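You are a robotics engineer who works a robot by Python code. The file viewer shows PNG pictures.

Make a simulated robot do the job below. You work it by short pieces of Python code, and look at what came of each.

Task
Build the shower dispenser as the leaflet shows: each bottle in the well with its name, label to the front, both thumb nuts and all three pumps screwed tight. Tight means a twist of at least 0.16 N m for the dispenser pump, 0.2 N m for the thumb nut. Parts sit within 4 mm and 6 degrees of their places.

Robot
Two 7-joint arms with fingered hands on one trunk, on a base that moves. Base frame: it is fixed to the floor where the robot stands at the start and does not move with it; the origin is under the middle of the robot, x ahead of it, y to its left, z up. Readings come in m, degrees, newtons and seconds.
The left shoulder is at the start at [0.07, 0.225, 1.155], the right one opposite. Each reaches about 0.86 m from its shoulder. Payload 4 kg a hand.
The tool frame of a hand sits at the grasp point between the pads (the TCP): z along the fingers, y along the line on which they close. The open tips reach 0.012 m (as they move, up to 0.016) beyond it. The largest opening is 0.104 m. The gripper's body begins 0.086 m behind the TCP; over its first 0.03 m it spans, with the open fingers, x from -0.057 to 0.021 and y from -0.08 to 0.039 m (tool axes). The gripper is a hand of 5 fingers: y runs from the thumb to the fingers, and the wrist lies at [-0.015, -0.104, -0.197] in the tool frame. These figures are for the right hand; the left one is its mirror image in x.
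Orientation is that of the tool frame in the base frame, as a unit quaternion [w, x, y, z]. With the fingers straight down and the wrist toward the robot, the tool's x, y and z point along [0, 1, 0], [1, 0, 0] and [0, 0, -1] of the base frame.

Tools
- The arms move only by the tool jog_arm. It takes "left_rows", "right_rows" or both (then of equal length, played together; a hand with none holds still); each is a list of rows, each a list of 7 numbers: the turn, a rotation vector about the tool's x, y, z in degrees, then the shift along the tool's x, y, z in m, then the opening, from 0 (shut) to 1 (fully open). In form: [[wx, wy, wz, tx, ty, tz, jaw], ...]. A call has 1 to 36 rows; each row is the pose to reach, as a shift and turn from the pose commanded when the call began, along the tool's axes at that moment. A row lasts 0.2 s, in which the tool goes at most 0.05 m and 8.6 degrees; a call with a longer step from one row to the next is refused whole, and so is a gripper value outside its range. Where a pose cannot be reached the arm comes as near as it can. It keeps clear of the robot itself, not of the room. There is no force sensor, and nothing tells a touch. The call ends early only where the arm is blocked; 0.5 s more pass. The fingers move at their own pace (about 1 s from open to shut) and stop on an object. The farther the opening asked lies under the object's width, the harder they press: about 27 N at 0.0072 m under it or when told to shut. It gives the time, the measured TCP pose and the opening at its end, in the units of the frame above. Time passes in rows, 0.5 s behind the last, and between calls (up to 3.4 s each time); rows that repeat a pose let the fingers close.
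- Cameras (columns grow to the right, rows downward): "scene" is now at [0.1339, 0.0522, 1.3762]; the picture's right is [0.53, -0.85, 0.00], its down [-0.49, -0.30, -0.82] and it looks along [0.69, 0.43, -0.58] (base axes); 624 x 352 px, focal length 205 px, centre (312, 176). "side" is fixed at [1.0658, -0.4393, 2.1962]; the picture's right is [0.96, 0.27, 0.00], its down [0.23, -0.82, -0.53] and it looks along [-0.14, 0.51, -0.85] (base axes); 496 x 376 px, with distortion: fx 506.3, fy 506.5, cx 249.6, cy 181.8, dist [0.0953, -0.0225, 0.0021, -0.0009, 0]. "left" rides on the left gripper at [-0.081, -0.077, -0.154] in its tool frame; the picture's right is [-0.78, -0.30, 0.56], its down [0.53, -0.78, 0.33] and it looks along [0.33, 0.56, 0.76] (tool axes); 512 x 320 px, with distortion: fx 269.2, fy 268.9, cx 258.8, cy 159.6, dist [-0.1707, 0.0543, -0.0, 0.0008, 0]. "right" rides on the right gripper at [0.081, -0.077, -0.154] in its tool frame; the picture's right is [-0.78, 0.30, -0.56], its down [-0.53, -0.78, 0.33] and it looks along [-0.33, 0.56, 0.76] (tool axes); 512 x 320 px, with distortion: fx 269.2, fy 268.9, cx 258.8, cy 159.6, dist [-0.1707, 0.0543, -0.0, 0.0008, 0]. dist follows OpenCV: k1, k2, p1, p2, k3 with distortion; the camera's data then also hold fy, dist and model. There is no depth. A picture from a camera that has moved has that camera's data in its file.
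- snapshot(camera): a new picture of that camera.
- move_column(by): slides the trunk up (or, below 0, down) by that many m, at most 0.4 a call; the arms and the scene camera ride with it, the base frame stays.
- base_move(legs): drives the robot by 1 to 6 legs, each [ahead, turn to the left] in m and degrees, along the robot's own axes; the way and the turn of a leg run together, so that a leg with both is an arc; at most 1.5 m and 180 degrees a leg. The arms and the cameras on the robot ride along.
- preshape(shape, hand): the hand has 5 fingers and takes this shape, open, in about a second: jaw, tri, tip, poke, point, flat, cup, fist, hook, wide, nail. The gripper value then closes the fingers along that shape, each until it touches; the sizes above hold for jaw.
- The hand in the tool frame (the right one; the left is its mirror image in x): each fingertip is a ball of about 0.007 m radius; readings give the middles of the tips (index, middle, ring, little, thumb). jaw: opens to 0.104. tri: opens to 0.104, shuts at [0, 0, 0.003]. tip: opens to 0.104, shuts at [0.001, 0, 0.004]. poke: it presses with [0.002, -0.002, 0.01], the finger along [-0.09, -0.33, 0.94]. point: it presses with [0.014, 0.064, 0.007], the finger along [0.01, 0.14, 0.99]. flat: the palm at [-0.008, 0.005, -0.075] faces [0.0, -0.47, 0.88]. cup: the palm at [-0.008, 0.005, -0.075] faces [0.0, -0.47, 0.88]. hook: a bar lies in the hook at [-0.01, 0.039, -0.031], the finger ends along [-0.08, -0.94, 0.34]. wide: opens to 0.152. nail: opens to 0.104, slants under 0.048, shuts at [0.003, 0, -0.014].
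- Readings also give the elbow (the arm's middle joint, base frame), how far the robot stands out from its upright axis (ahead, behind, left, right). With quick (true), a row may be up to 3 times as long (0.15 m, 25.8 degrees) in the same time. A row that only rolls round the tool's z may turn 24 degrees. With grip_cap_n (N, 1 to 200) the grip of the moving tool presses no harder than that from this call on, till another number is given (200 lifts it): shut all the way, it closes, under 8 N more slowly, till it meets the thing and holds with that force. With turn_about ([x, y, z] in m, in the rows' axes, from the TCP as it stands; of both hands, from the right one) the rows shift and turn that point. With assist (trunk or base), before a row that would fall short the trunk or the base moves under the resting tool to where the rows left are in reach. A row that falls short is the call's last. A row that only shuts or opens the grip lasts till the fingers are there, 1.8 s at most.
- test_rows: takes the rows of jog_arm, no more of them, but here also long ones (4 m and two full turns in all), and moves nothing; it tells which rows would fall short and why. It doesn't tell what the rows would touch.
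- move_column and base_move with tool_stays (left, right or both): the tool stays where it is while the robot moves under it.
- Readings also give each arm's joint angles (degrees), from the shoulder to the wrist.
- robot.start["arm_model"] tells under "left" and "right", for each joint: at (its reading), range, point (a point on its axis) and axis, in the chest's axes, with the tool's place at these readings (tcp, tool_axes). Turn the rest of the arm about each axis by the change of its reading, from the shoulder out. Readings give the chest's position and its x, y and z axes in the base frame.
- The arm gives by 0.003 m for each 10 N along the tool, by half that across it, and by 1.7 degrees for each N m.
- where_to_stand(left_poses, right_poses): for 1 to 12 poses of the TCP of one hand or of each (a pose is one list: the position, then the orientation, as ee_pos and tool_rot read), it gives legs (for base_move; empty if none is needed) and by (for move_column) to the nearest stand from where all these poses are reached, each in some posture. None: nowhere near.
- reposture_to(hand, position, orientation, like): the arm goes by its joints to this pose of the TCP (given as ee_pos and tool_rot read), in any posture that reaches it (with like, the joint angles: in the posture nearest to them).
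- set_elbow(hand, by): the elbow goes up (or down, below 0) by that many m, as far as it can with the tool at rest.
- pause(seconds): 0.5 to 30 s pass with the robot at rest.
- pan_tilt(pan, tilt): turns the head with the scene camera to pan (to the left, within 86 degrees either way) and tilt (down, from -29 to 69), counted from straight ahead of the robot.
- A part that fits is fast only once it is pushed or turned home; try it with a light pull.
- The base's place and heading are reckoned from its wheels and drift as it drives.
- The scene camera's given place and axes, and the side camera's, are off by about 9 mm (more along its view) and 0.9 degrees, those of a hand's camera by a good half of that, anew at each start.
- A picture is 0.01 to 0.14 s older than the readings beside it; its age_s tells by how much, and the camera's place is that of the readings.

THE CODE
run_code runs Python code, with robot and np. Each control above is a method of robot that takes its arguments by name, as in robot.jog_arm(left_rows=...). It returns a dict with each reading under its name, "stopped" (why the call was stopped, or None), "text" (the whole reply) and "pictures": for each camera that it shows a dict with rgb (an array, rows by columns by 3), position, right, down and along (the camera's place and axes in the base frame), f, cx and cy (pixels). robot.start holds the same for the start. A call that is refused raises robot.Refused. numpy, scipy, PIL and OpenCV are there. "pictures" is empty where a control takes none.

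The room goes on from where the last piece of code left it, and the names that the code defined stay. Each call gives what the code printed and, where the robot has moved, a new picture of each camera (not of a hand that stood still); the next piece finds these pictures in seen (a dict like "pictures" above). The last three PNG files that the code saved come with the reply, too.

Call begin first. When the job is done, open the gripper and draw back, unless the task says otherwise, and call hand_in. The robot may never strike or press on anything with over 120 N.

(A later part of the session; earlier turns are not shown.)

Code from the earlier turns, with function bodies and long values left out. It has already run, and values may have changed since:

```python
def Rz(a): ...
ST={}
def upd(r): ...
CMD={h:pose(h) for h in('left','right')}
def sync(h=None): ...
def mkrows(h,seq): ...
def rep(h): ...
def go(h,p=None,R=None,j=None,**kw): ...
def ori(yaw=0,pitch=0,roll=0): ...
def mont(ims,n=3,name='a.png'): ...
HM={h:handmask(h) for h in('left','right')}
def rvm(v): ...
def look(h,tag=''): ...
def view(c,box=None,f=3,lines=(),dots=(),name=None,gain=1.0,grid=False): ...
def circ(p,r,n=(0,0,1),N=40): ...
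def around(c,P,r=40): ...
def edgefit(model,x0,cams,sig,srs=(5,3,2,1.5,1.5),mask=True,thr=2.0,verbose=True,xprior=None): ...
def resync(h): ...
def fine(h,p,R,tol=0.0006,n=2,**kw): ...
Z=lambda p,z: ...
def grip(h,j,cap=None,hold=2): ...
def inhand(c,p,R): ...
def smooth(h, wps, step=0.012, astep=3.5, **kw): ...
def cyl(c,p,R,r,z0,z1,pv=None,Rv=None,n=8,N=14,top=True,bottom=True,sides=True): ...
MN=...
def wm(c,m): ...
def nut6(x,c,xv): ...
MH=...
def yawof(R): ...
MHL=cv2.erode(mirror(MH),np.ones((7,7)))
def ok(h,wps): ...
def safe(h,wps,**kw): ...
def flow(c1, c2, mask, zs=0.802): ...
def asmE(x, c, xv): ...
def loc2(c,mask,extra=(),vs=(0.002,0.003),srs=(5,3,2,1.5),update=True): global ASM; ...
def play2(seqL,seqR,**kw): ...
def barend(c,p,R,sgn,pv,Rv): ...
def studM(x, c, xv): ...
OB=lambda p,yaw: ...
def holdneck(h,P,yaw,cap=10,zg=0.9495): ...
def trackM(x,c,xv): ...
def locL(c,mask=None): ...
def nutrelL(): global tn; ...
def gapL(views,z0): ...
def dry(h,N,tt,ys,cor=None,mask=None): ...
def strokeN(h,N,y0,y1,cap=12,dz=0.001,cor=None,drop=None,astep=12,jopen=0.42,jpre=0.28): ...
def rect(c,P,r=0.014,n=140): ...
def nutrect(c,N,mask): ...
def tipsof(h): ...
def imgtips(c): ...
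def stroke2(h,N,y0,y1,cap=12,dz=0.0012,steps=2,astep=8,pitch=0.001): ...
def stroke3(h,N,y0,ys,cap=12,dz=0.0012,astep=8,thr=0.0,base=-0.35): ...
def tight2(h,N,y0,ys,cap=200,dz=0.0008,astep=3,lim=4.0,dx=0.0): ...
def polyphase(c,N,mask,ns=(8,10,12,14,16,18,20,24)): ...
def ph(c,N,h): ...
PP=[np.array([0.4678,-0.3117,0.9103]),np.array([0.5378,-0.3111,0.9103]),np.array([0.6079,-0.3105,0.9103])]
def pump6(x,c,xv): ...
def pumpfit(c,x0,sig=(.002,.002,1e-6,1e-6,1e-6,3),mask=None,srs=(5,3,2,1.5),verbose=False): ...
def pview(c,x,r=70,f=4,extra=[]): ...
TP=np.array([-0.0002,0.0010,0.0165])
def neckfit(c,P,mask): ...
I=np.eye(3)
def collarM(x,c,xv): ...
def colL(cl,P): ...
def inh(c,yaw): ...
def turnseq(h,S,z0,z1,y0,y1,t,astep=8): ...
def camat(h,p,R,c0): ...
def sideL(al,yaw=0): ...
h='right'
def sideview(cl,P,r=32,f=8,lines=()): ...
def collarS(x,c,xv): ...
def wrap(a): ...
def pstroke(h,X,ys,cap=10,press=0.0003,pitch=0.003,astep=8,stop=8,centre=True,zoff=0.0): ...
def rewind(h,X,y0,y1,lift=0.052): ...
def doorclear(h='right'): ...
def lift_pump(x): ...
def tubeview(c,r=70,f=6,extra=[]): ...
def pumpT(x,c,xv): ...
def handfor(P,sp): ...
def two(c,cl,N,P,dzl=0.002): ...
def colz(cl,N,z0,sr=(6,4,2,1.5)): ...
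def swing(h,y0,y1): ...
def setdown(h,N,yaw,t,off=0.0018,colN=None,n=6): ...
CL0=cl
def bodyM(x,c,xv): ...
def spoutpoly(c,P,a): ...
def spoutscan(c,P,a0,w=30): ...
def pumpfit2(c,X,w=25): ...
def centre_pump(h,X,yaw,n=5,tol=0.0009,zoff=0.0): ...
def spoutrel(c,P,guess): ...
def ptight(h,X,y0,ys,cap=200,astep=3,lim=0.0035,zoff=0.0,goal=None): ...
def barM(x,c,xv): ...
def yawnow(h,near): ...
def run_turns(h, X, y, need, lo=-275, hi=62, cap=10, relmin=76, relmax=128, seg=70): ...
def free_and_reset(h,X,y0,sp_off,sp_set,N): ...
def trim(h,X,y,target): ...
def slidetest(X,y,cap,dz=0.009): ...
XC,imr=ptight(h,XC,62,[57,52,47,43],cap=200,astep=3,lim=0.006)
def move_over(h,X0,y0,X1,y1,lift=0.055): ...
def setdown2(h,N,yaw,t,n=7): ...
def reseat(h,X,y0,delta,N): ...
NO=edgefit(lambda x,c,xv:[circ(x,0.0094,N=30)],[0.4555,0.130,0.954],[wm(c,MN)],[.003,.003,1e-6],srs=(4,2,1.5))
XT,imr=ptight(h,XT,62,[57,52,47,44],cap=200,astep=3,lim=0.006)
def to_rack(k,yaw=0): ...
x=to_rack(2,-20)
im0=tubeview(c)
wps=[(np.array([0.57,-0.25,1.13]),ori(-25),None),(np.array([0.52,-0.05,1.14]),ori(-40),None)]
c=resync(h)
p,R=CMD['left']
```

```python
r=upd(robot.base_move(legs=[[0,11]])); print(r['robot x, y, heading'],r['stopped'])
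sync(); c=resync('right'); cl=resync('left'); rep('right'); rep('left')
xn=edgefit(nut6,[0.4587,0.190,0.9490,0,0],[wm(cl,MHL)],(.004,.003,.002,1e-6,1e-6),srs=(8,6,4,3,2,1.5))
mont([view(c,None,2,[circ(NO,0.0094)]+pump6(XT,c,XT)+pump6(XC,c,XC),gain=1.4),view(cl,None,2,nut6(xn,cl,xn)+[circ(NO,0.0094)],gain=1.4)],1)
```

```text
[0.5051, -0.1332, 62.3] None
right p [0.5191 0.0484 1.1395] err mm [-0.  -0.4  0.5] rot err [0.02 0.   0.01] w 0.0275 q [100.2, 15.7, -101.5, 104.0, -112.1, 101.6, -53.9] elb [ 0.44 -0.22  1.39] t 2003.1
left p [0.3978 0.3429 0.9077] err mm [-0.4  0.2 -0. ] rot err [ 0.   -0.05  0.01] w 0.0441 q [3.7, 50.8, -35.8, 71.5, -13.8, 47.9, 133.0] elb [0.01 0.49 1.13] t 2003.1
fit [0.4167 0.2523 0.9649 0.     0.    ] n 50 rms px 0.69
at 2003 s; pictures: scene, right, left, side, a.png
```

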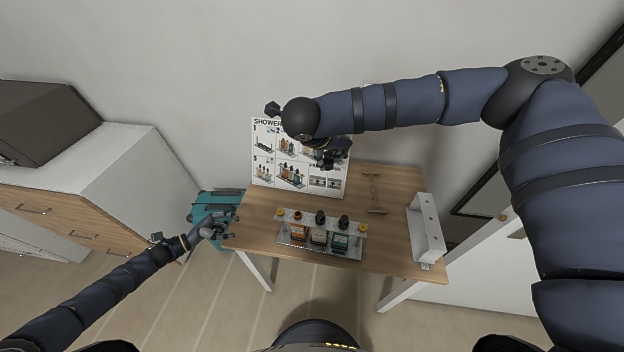

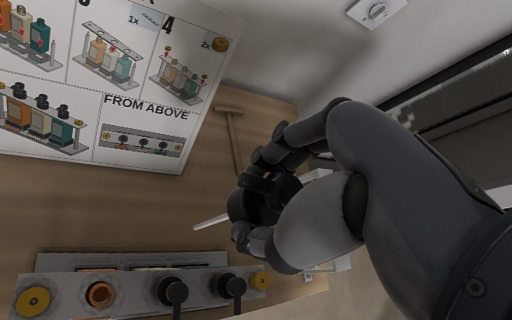

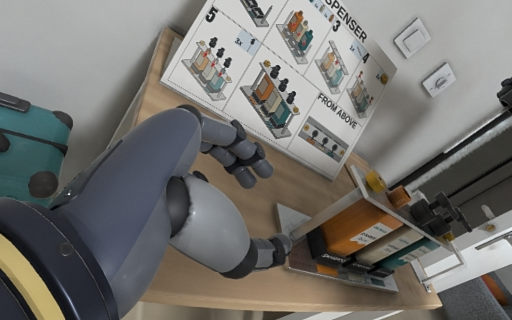

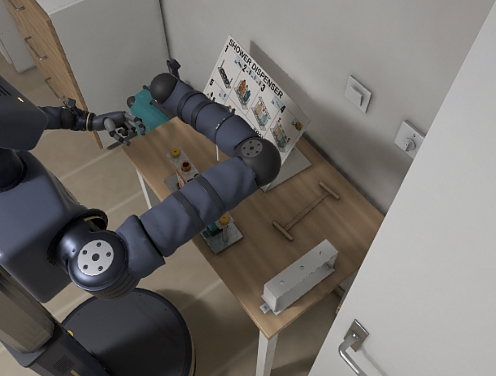

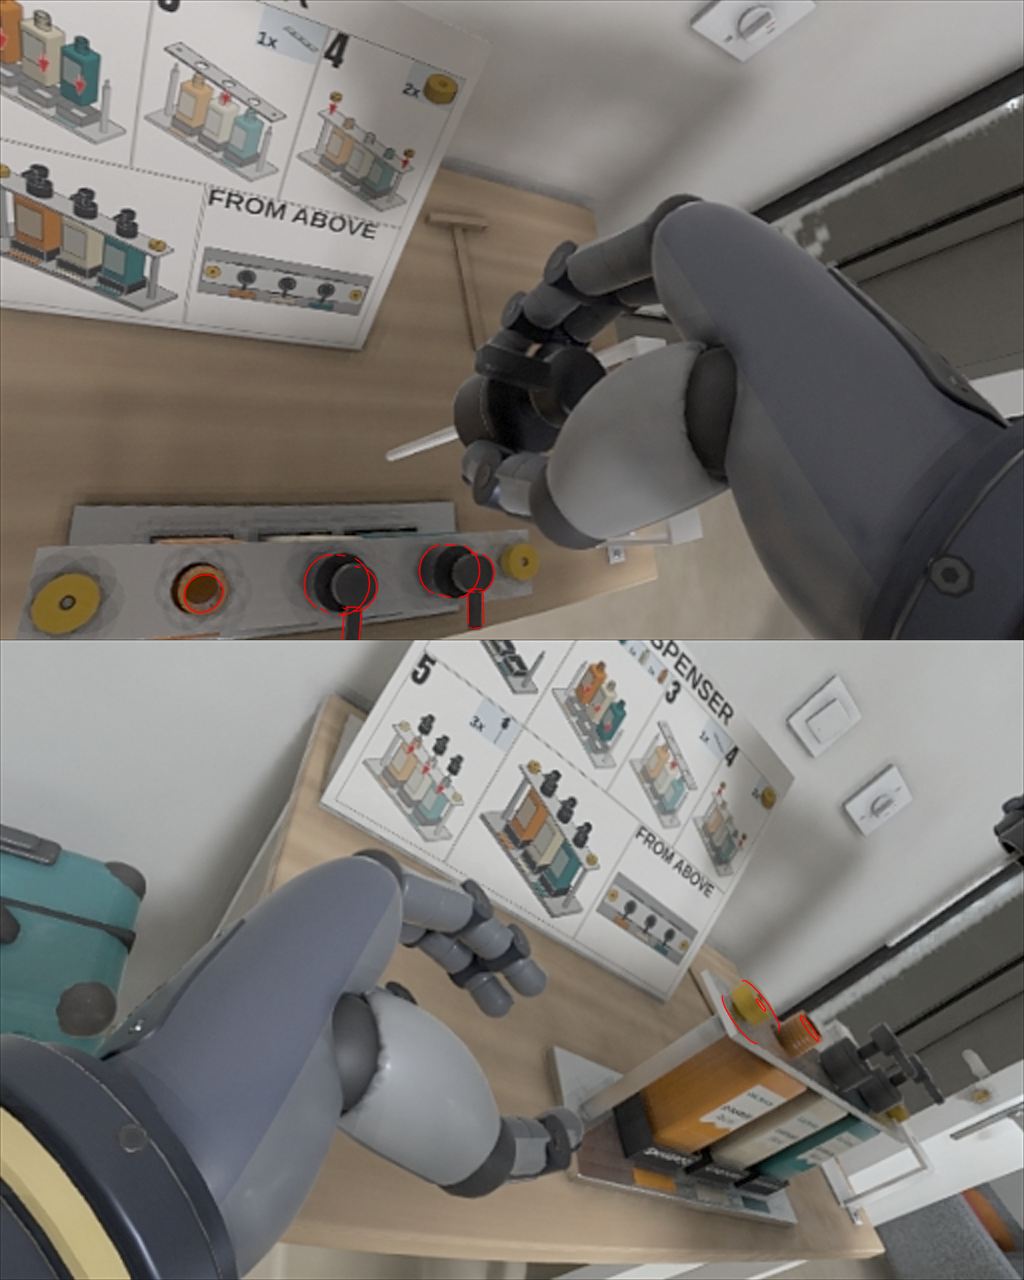

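```python
Rs=sideL(12,0); PG=np.array([0.4577,0.1945,0.8915])
xl=edgefit(nut6,[0.4587,0.191,0.9478,0,0],[wm(c,MH)],(.003,.003,1e-6,1e-6,1e-6),srs=(4,3,2,1.5)); NO=edgefit(lambda x,c,xv:[circ(x,0.0094,N=30)],NO,[wm(c,MN)],[.002,.002,1e-6],srs=(2,1.5))
safe('left',[(PG-Rs[:,2]*0.07,Rs,0.42),(PG-Rs[:,2]*0.03,Rs,0.42)],step=0.015,quiet=True)
cl=fine('left',PG,Rs,n=2,step=0.008)
a=edgefit(nut6,[0.4587,0.191,0.9495,0,0],[wm(CL0,MHL)],(.002,.002,.002,1e-6,1e-6),srs=(4,3,2,1.5)); b=edgefit(nut6,a,[wm(cl,MHL)],(.002,.002,.002,1e-6,1e-6),srs=(6,4,3,2,1.5))
print('nut in hand then',inhand(CL0,a[:3],I)[0]*1000,'now',inhand(cl,b[:3],I)[0]*1000)
mont([view(k,(160,100,400,300),4,nut6(q,k,q),gain=1.4) for k,q in ((CL0,a),(cl,b))],2)
```

```text
fit [0.4581 0.1903 0.9478 0.     0.    ] n 52 rms px 0.46
fit [0.4557 0.1298 0.954 ] n 28 rms px 0.66
left fine err mm [-0.3 -0.6 -0. ] deg [-0.17 -0.13  0.18] w 0.0441 q [18.9, 36.5, -50.2, 67.6, -24.7, 42.2, 137.9] t 2007.5
fit [0.4582 0.1881 0.9503 0.     0.    ] n 53 rms px 0.3
fit [0.4579 0.1867 0.9501 0.     0.    ] n 54 rms px 0.41
nut in hand then [-58.808    0.8659  -7.1689] now [-58.9216   0.6364  -4.9568]
at 2008 s; pictures: scene, left, side, a.png
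```

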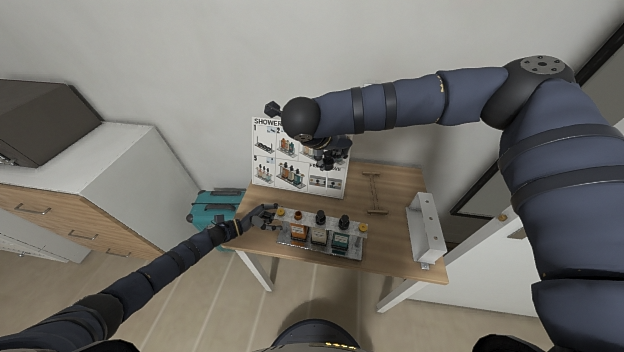

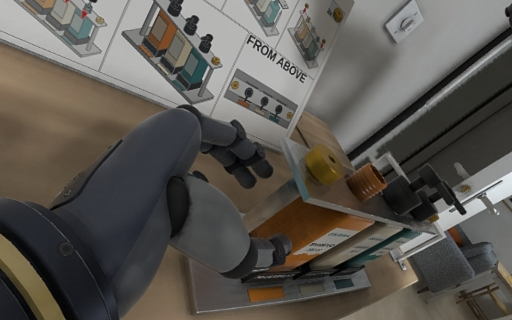

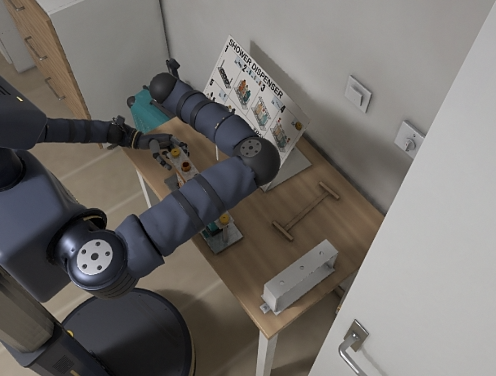

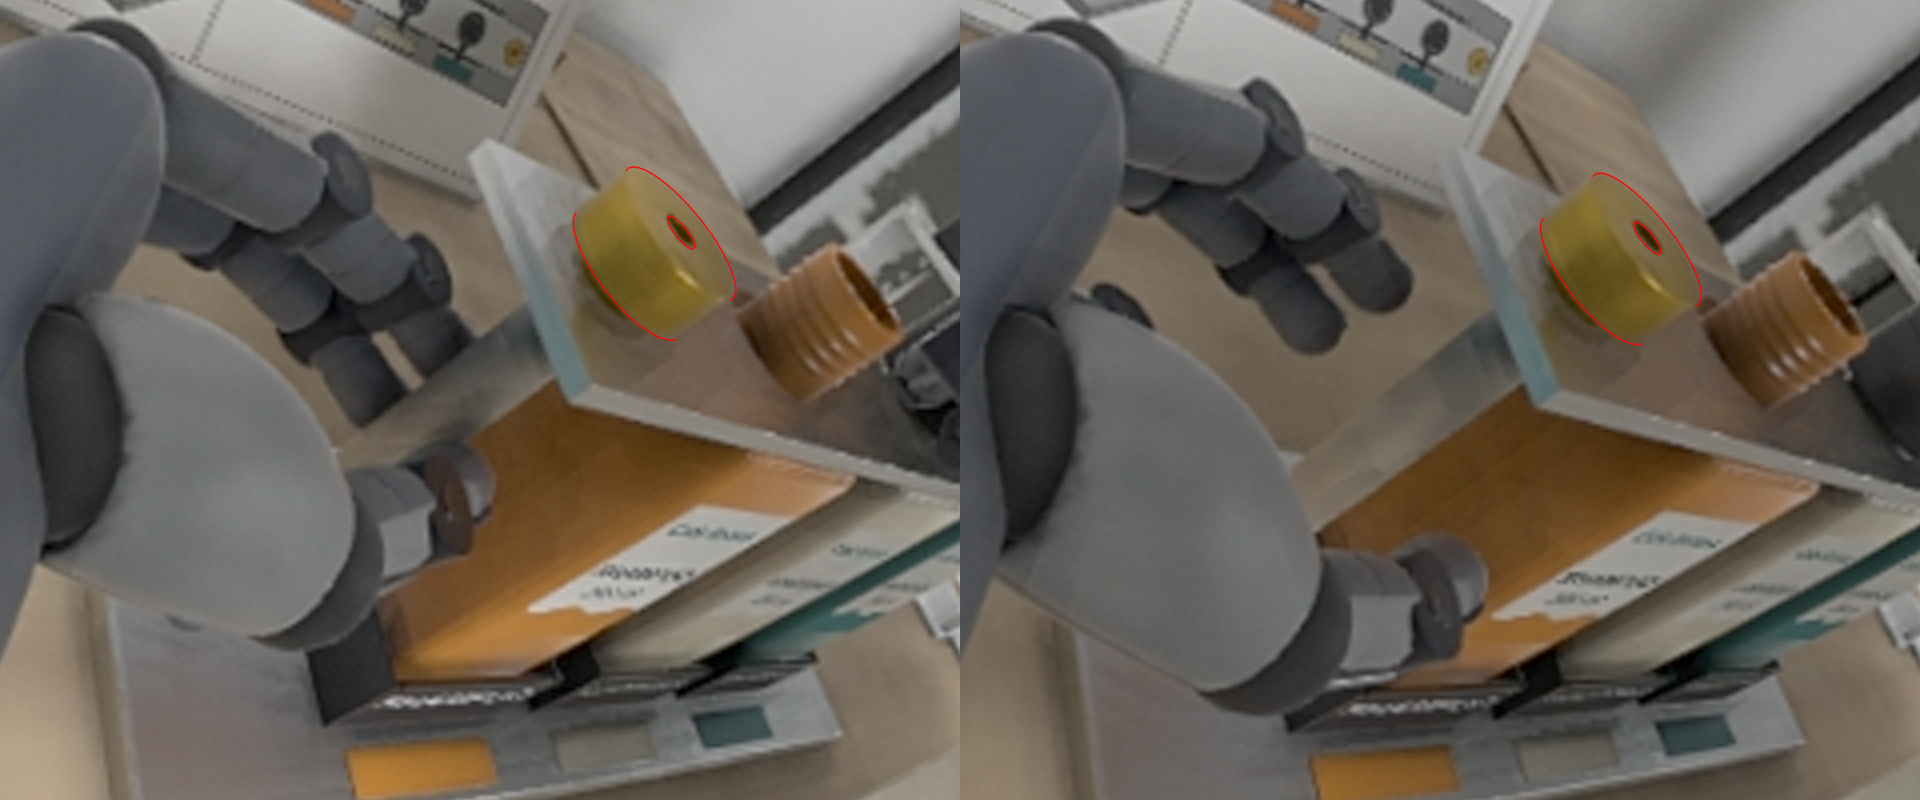

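```python
p,R=CMD['left']; go('left',p+R[:,2]*0.0015,R,quiet=True); cl0=look('left')
grip('left',0.2,10,hold=2); grip('left',0.0,10,hold=3); cl=look('left'); print('shift on closing',flow(cl0,cl,MHL)); CL0=cl
c=resync(h); P=c['tp2']+c['tR2']@TP; x=pumpfit2(c,np.array([*P,0,0,yawof(c['tR2'])+110]),15); relO=x[5]-yawof(c['tR2']); print('rel',relO)
YO=2-relO; R=ori(YO)
wps=[(Z(NO,1.125)-R@TP,R,None),(Z(NO,1.078)-R@TP,R,None)]
if ok(h,wps+[(Z(NO,0.94)-R@TP,R,None)]): smooth(h,wps,step=0.02,astep=6)
c=resync(h); cl=look('left'); P=c['tp2']+c['tR2']@TP
x=edgefit(pumpT,[*P,0,0,YO+relO,0.0025],[wm(c,MN),wm(cl,MHL)],(.002,.002,.001,3,3,3,.0002),srs=(5,3,2,1.5))
Rp=rvm(np.radians([x[3],x[4],0]))@Rz(x[5]); print('in hand',inhand(c,x[:3],Rp)[0]*1000,'tip',x[:3]-Rp[:,2]*0.102)
mont([view(c,around(c,P-[0,0,0.02],70),6,pumpT(x,c,x)+[circ(NO,0.0094)],gain=1.6),view(cl,around(cl,P-[0,0,0.08],70),6,pumpT(x,cl,x)+[circ(NO+[0,0,0.002],0.0094)],gain=1.6)],2)
```

```text
left width 0.0202 tips [[-9.0, 17.7, 4.4], [8.1, 17.7, 3.7], [-0.6, -18.5, 3.0]]
left width 0.0092 tips [[-7.6, 9.6, 4.6], [9.3, 9.4, 2.8], [-0.2, -13.5, 2.7]]
shift on closing (array([-0.283 , -0.4649,  0.0521]), array([-0.0146, -0.0429, -0.0696]))
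rel 108.16755765708002
right p [0.4576 0.1302 1.0947] err mm [ 1.4 -0.5  0.2] rot err [ 0.03 -0.16  0.03] w 0.0271 q [93.4, -11.6, -104.8, 61.4, -74.0, 114.6, 9.2] elb [ 0.41 -0.06  1.35] t 2016.4
fit [ 0.4553  0.1282  1.0774  1.0699 -0.4671  0.7094  0.0026] n 108 rms px 0.37
in hand [-1.6281  2.108  16.4505] tip [0.4562 0.1301 0.9754]
at 2016 s; pictures: scene, right, left, side, a.png
```

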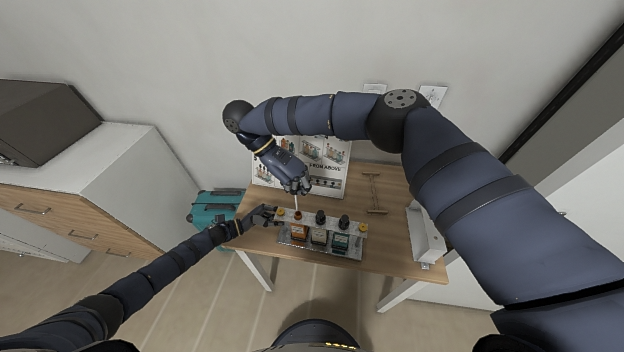

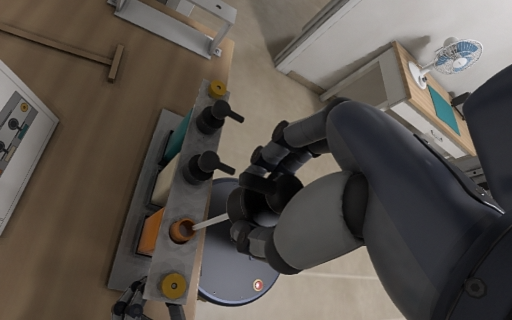

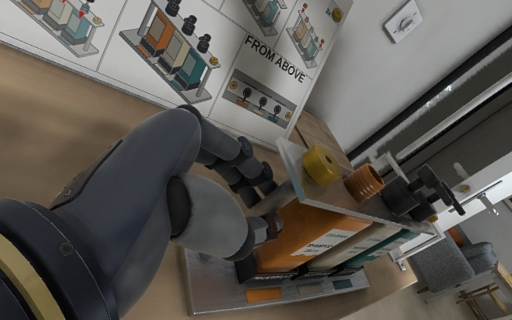

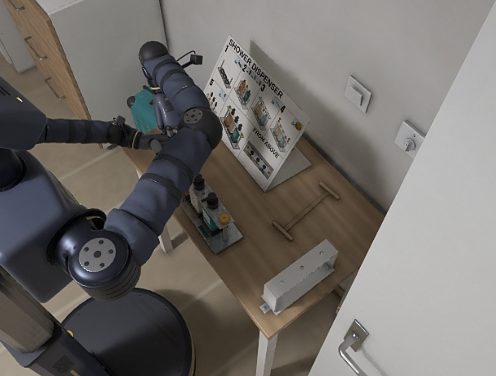

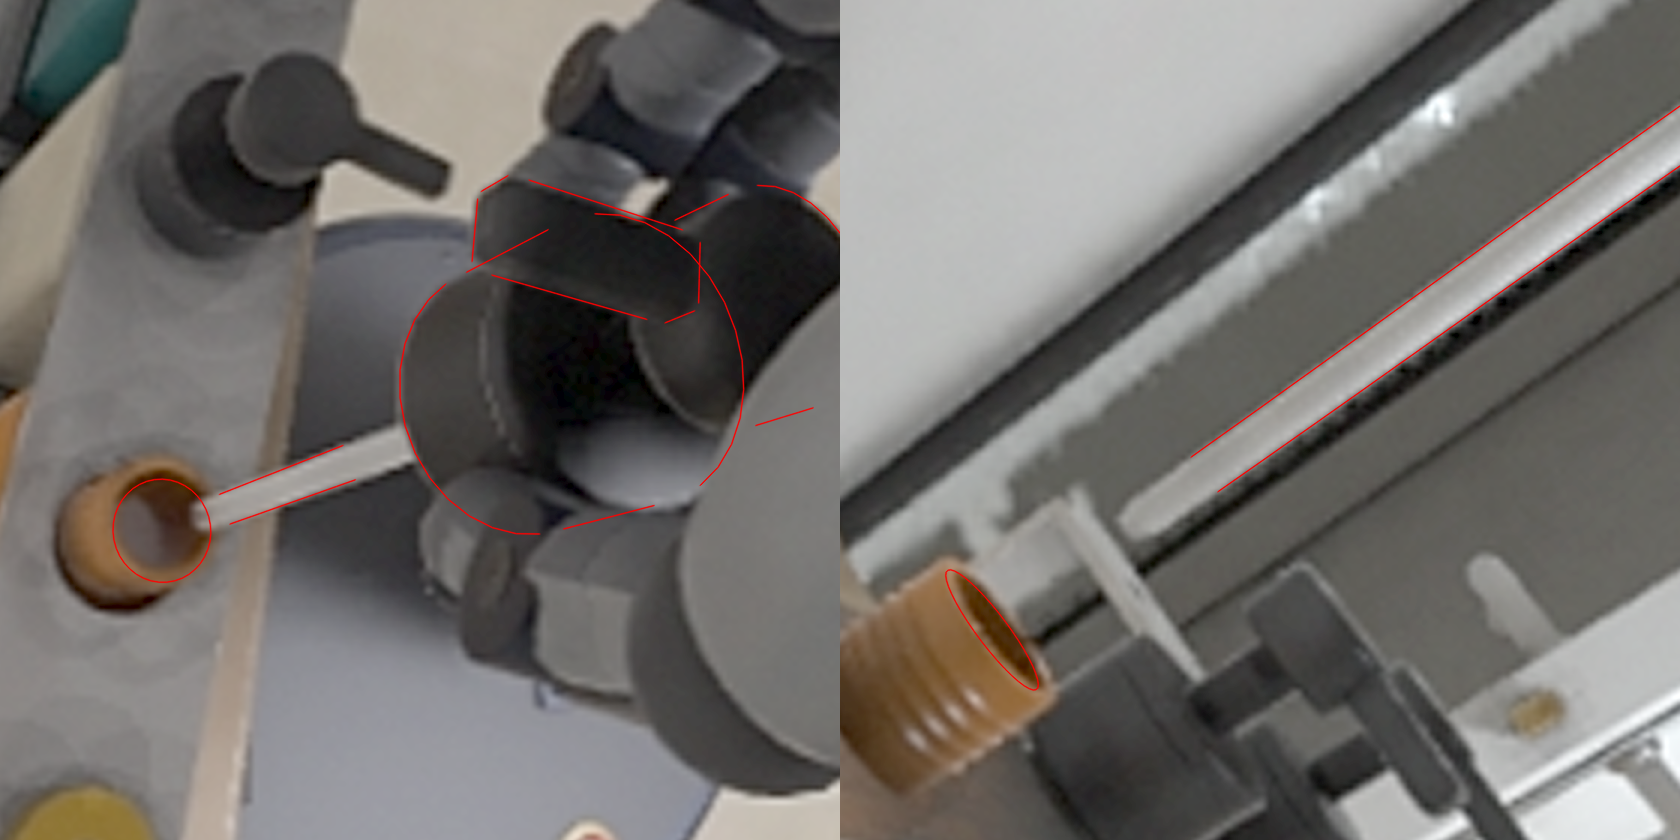

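```python
import inspect
h='right'; N=np.array([0.4555,0.1288,0.954])
c=resync(h)
x=edgefit(pump6,x[:6],[wm(c,MN)],(.002,.002,1e-6,1,1,2),srs=(3,2,1.5),verbose=False); print(x)
Rp=rvm(np.radians([x[3],x[4],0]))@Rz(x[5])
Tp,TR=inhand(c,x[:3],Rp); print(Tp)
p,R=handfor(Z(N,1.066),2.0); print(p,yawof(R),R[:,2])
go(h,p,R,step=0.006,astep=3)
c=resync(h); cl=look('left')
P=c['tp2']+c['tR2']@Tp; ax=(c['tR2']@TR)[:,2]
tip=P-0.103*ax
print(P,tip)
mont([view(c,around(c,N,50),7,cyl(c,Z(N,0.933),I,0.012,0,0.021),dots=[tip],gain=1.6),view(cl,around(cl,N,35),10,cyl(cl,Z(N,0.935),I,0.012,0,0.021),dots=[tip+[0,0,.002]],gain=1.6)],2)
```

```text
[ 0.455   0.128   1.0774  1.0459 -0.0824  0.9856]
[-0.0019  0.0024  0.0164]
[0.458  0.1309 1.0824] -105.1580100494758 [ 0.001  -0.0181 -0.9998]
right p [0.4577 0.1332 1.0827] err mm [-0.3  2.3  0.3] rot err [ 0.02  0.18 -0.04] w 0.0271 q [92.1, -13.1, -106.0, 59.0, -75.1, 114.8, 7.2] elb [ 0.41 -0.06  1.34] t 2017.3
[0.4552 0.1298 1.0662] [0.4548 0.1297 0.9632]
at 2017 s; pictures: scene, right, side, a.png
```

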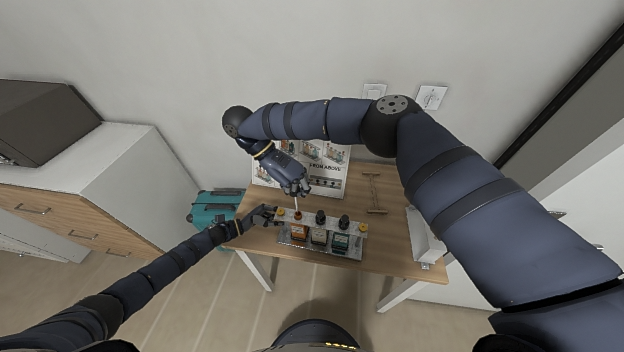

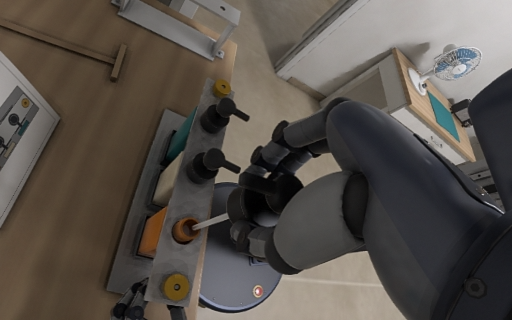

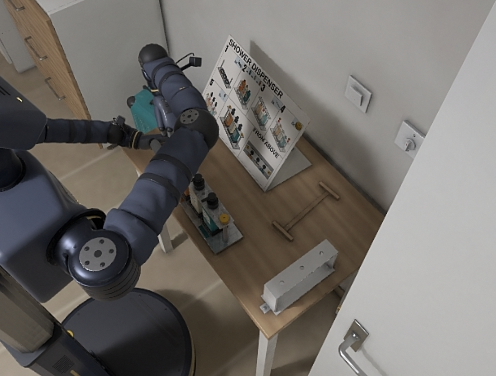

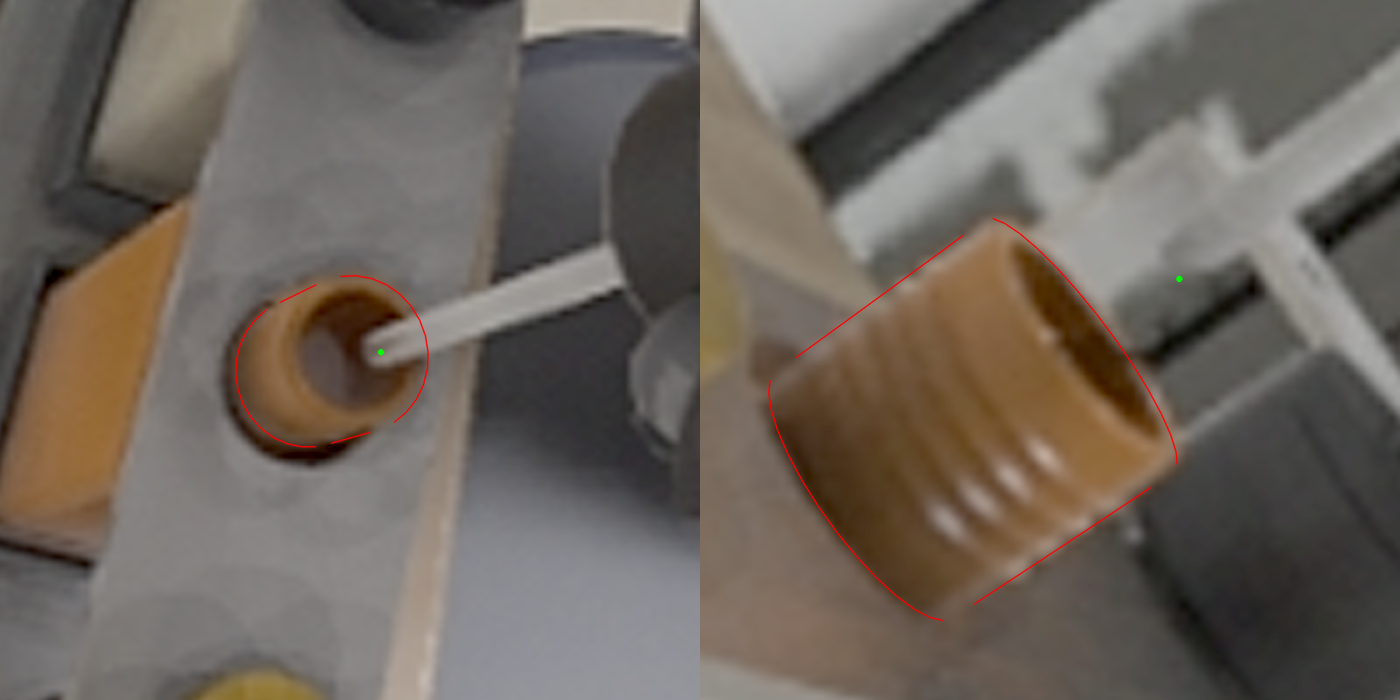

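```python
ims=[]
for z in (1.045,1.01,0.975):
    p,R=handfor(Z(N,z),2.0); go(h,p,R,step=0.008,astep=3)
    c=resync(h); cl=look('left'); P=c['tp2']+c['tR2']@Tp; print(P)
    ims+=[view(c,around(c,N,50),6,cyl(c,Z(N,0.933),I,0.012,0,0.021),gain=1.6),view(cl,around(cl,N,50),6,cyl(cl,Z(N,0.935),I,0.012,0,0.021),gain=1.6)]
mont(ims[0::2]+ims[1::2],3)
```

```text
right p [0.458  0.1291 1.0627] err mm [-0.  -1.9  1.3] rot err [ 0.08 -0.14 -0.03] w 0.0271 q [89.8, -12.6, -106.0, 59.6, -77.6, 113.8, 7.9] elb [ 0.41 -0.06  1.33] t 2018.5
[0.4559 0.1268 1.0457]
right p [0.4578 0.1326 1.0243] err mm [-0.2  1.7 -2.1] rot err [ 0.02 -0.23 -0.03] w 0.0271 q [82.7, -13.8, -103.8, 55.4, -85.5, 113.8, 6.5] elb [ 0.4  -0.05  1.3 ] t 2019.9
[0.456  0.1298 1.0083]
right p [0.4563 0.1325 0.9915] err mm [-1.6  1.6  0.1] rot err [ 0.08  0.27 -0.15] w 0.0271 q [77.7, -14.6, -102.7, 52.1, -90.8, 113.2, 4.7] elb [ 0.4  -0.05  1.27] t 2021.4
[0.4552 0.1298 0.9746]
at 2021 s; pictures: scene, right, side, a.png
```

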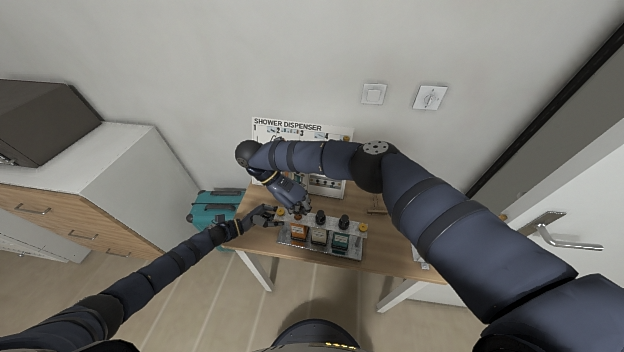

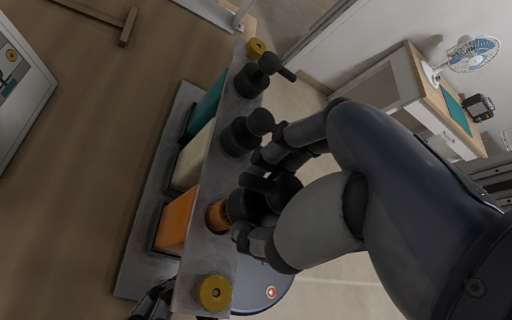

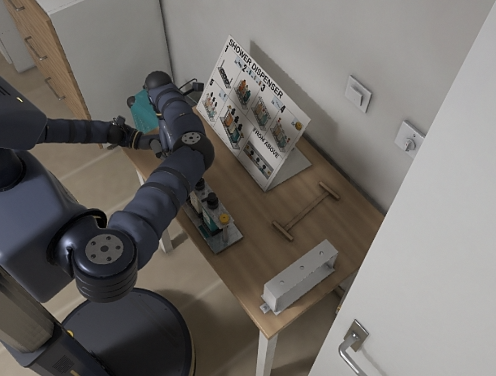

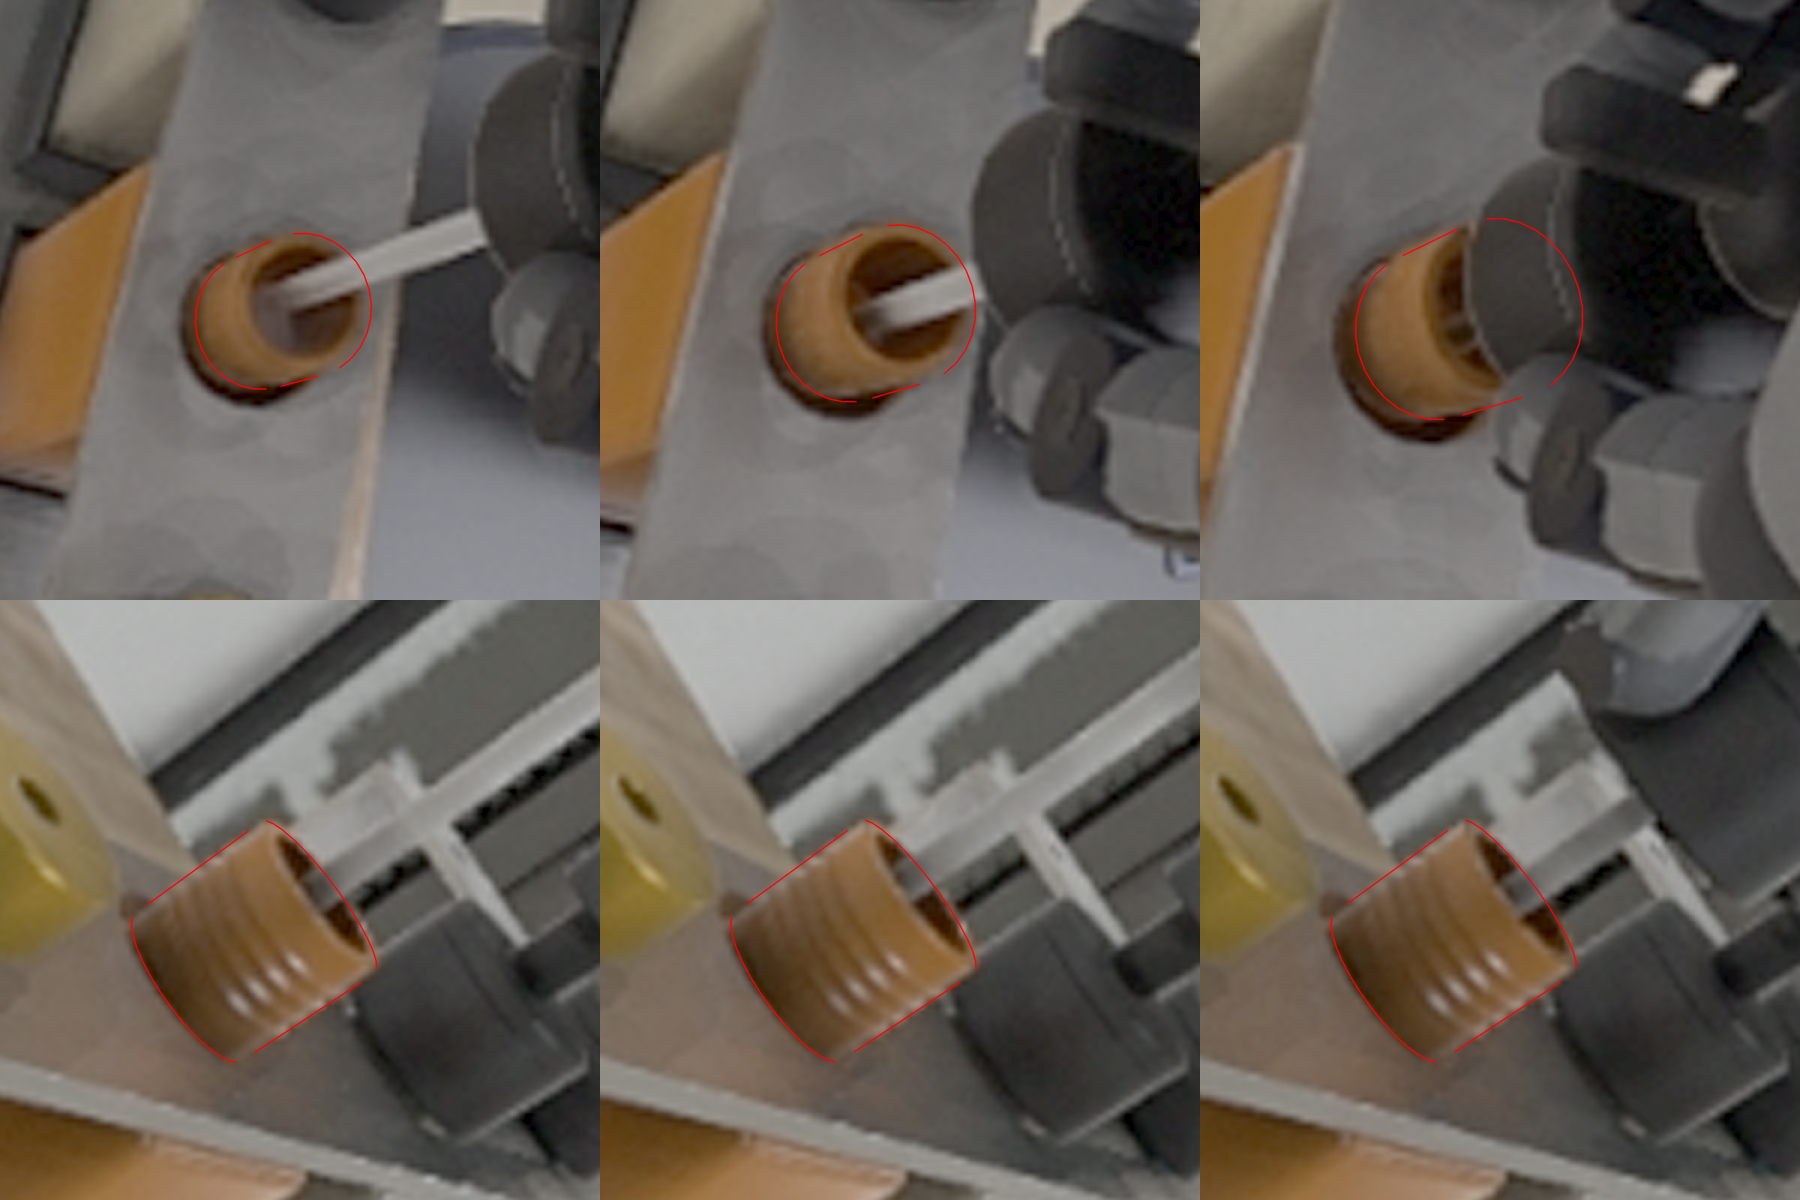

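```python
N=np.array([0.4562,0.1290,0.954])
p,R=handfor(Z(N,0.961),2.0); c=fine(h,p,R,step=0.006,astep=3); cl=look('left')
P=c['tp2']+c['tR2']@Tp; x=spoutrel(c,P,2.0); print(P,x)
mont(two(c,cl,N,x[:3]),2)
```

```text
right fine err mm [-0.8 -0.3  0. ] deg [-0.   -0.23  0.39] w 0.0271 q [76.6, -14.9, -103.9, 51.2, -92.0, 111.7, 4.0] t 2022.9
[0.4555 0.1287 0.961 ] [ 0.4553  0.1282  0.961   0.     -0.      4.1359]
at 2023 s; pictures: scene, right, side, a.png
```

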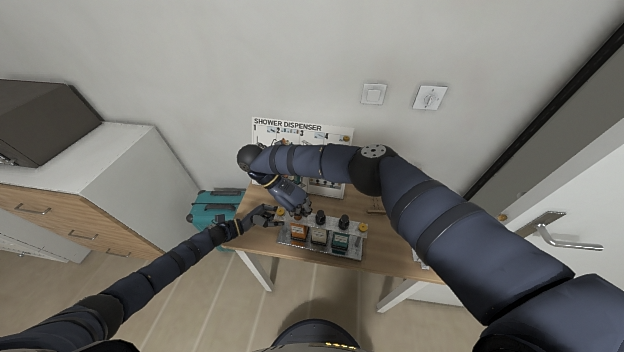

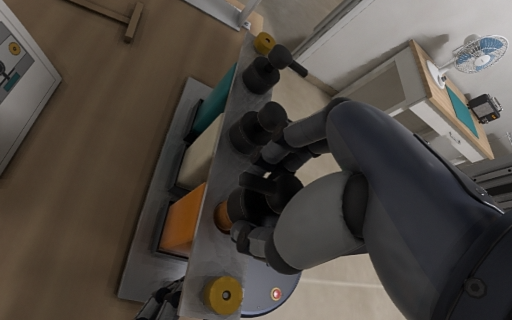

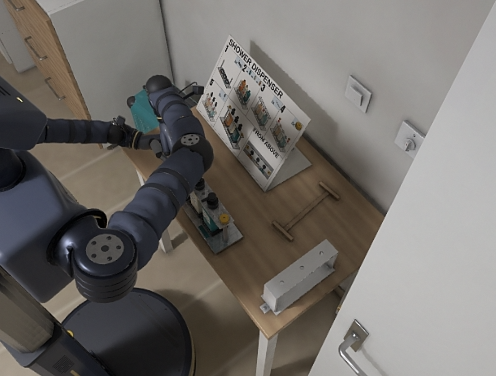

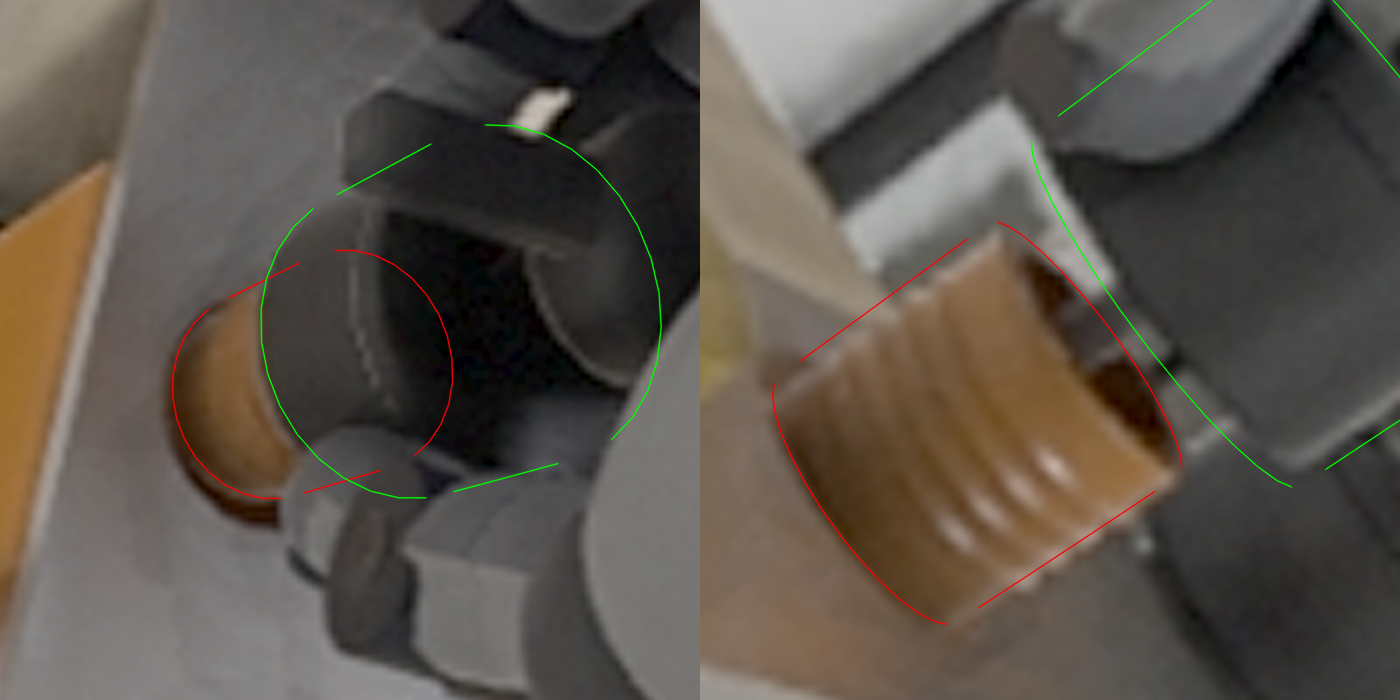

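```python
N=np.array([0.4557,0.1288,0.954]); ims=[]
for k in range(10):
    c=resync(h); z0=(CMD[h][0]+CMD[h][1]@Tp)[2]; zt=z0-0.0028
    p,R=handfor(Z(N,zt),1.0); go(h,p,R,step=0.004,quiet=True); c2=resync(h); P=c2['tp2']+c2['tR2']@Tp; mv=flow(c,c2,HM[h])[0]
    cl=look('left'); zc=colz(cl,N,P[2]+0.003,sr=(3,2,1.5))
    print(round(zt,4),'hand',P,'moved',np.round(mv,1),'colz',round(zc[0],4)); ims.append(view(cl,around(cl,N,35),6,zc[1],gain=1.6))
    if (mv[2]>-1.3 and P[2]<0.958) or P[2]<0.9425: break
mont(ims,4)
```

```text
0.9582 hand [0.4552 0.1288 0.958 ] moved [-0.4  0.2 -2.6] colz 0.9614
0.9552 hand [0.4556 0.1297 0.9551] moved [ 0.2  0.6 -2.5] colz 0.9579
0.9523 hand [0.4567 0.1276 0.9527] moved [ 1.  -1.1 -2.7] colz 0.9546
0.9499 hand [0.4558 0.13   0.9498] moved [-0.6  0.9 -1.6] colz 0.952
0.947 hand [0.4538 0.1277 0.9474] moved [-0.8 -1.8 -2.2] colz 0.9497
0.9446 hand [0.4562 0.1282 0.9439] moved [ 1.8  0.2 -3.2] colz 0.9464
0.9411 hand [0.456  0.1286 0.9431] moved [-0.3  0.5 -0.7] colz 0.9449
at 2027 s; pictures: scene, right, side, a.png
```

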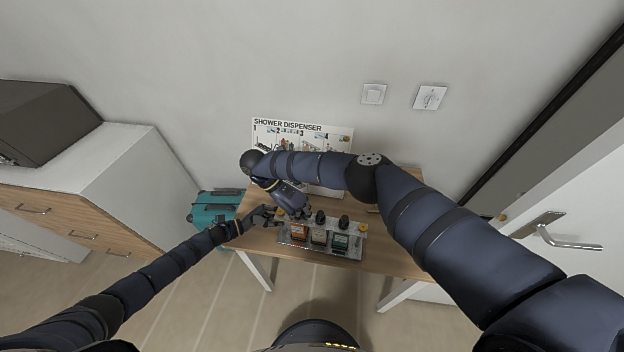

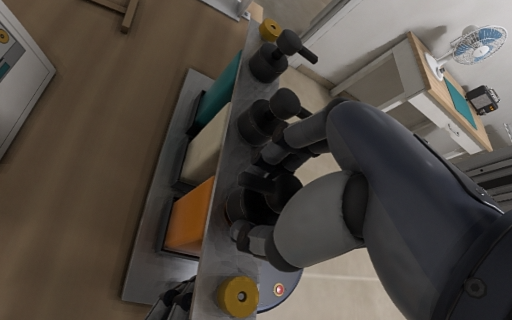

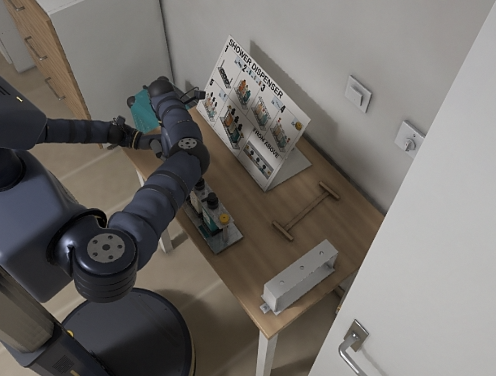

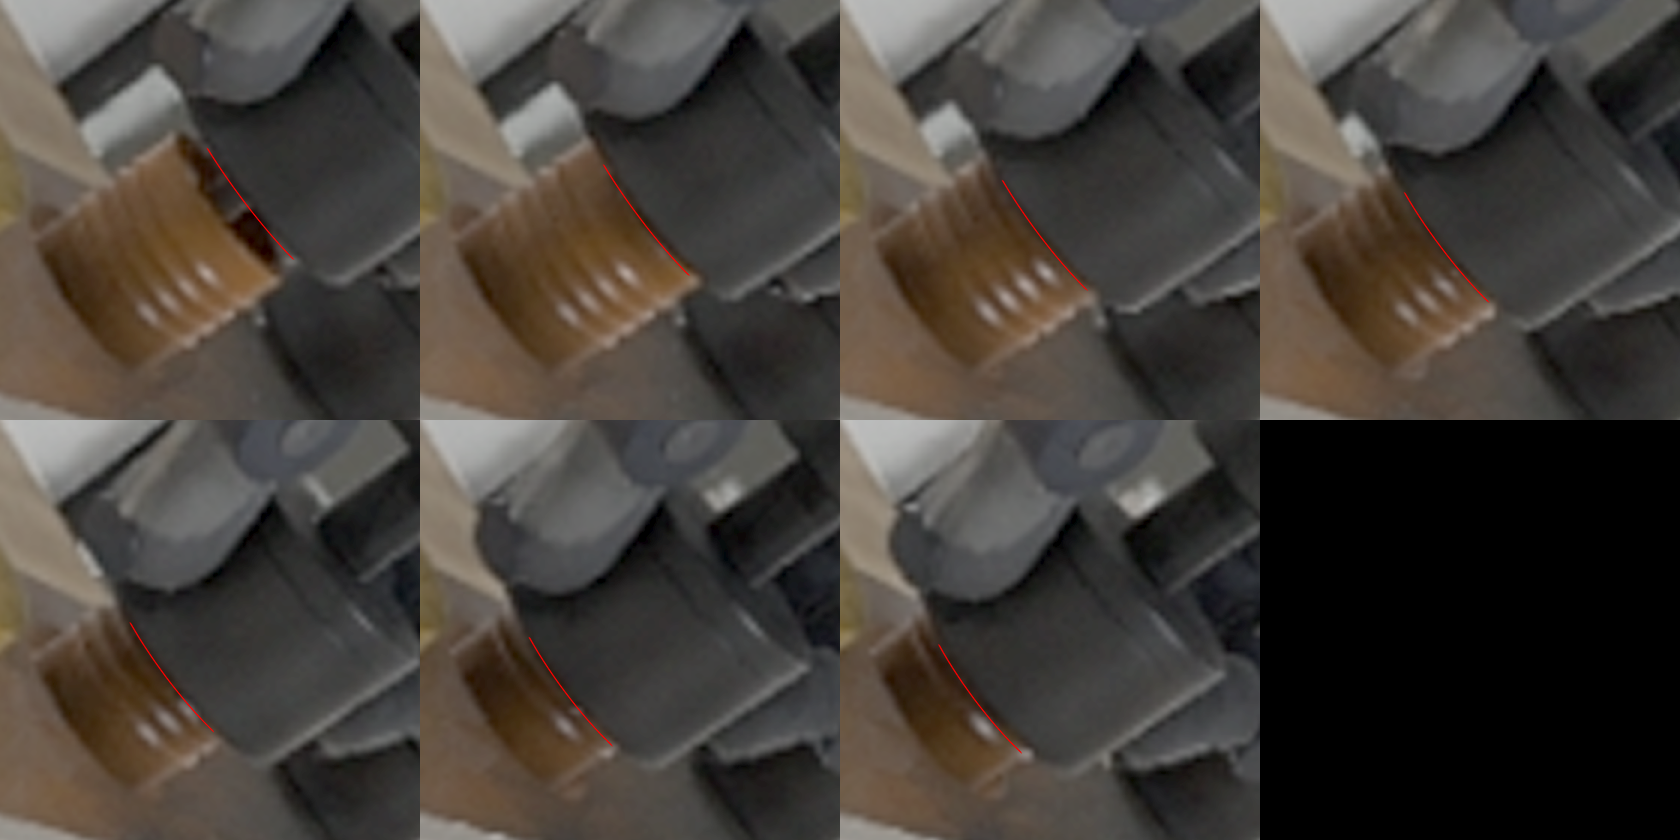

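```python
p,R=CMD[h]; go(h,p+[0,0,0.001],R,quiet=True); grip(h,0.5,hold=2)
c=resync(h); cl=look('left'); X=pumpfit2(c,np.array([*Z(N,0.9432),0,0,2.]),15); print(X, colz(cl,N,0.9455,sr=(3,2,1.5))[0], yawof(c['tR2']))
mont([pview(c,X,r=60,f=5),view(cl,around(cl,N,50),6,gain=1.6)],2)
t=TP*[1,1,1]
y=yawof(c['tR2'])
for y1 in (-275,62,73):
    seq=turnseq(h,X[:3],X[2],X[2],y,y1,t,8)
    print(y1,robot.test_rows(right_rows=mkrows(h,seq[:22]))['text'][:400])
```

```text
right width 0.0524 tips [[7.7, 33.2, 3.3], [-8.3, 32.7, 4.1], [0.1, -33.6, 2.8]]
[ 0.4556  0.128   0.9432 -0.     -0.      1.2511] 0.9444528347495953 -106.18444155093837
-275 every row is in reach
right fingertips at the last pose, as now bent (base frame): [[0.658, 0.318, 0.955], [0.667, 0.331, 0.955], [0.709, 0.322, 1.015], [0.717, 0.33, 1.021], [0.717, 0.285, 0.956]]
62 every row is in reach
right fingertips at the last pose, as now bent (base frame): [[0.672, 0.334, 0.955], [0.687, 0.339, 0.955], [0.714, 0.306, 1.015], [0.726, 0.307, 1.021], [0.698, 0.272, 0.956]]
73 every row is in reach
right fingertips at the last pose, as now bent (base frame): [[0.67, 0.333, 0.955], [0.686, 0.339, 0.955], [0.714, 0.307, 1.015], [0.725, 0.309, 1.021], [0.7, 0.273, 0.956]]
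at 2029 s; pictures: scene, right, side, a.png
```

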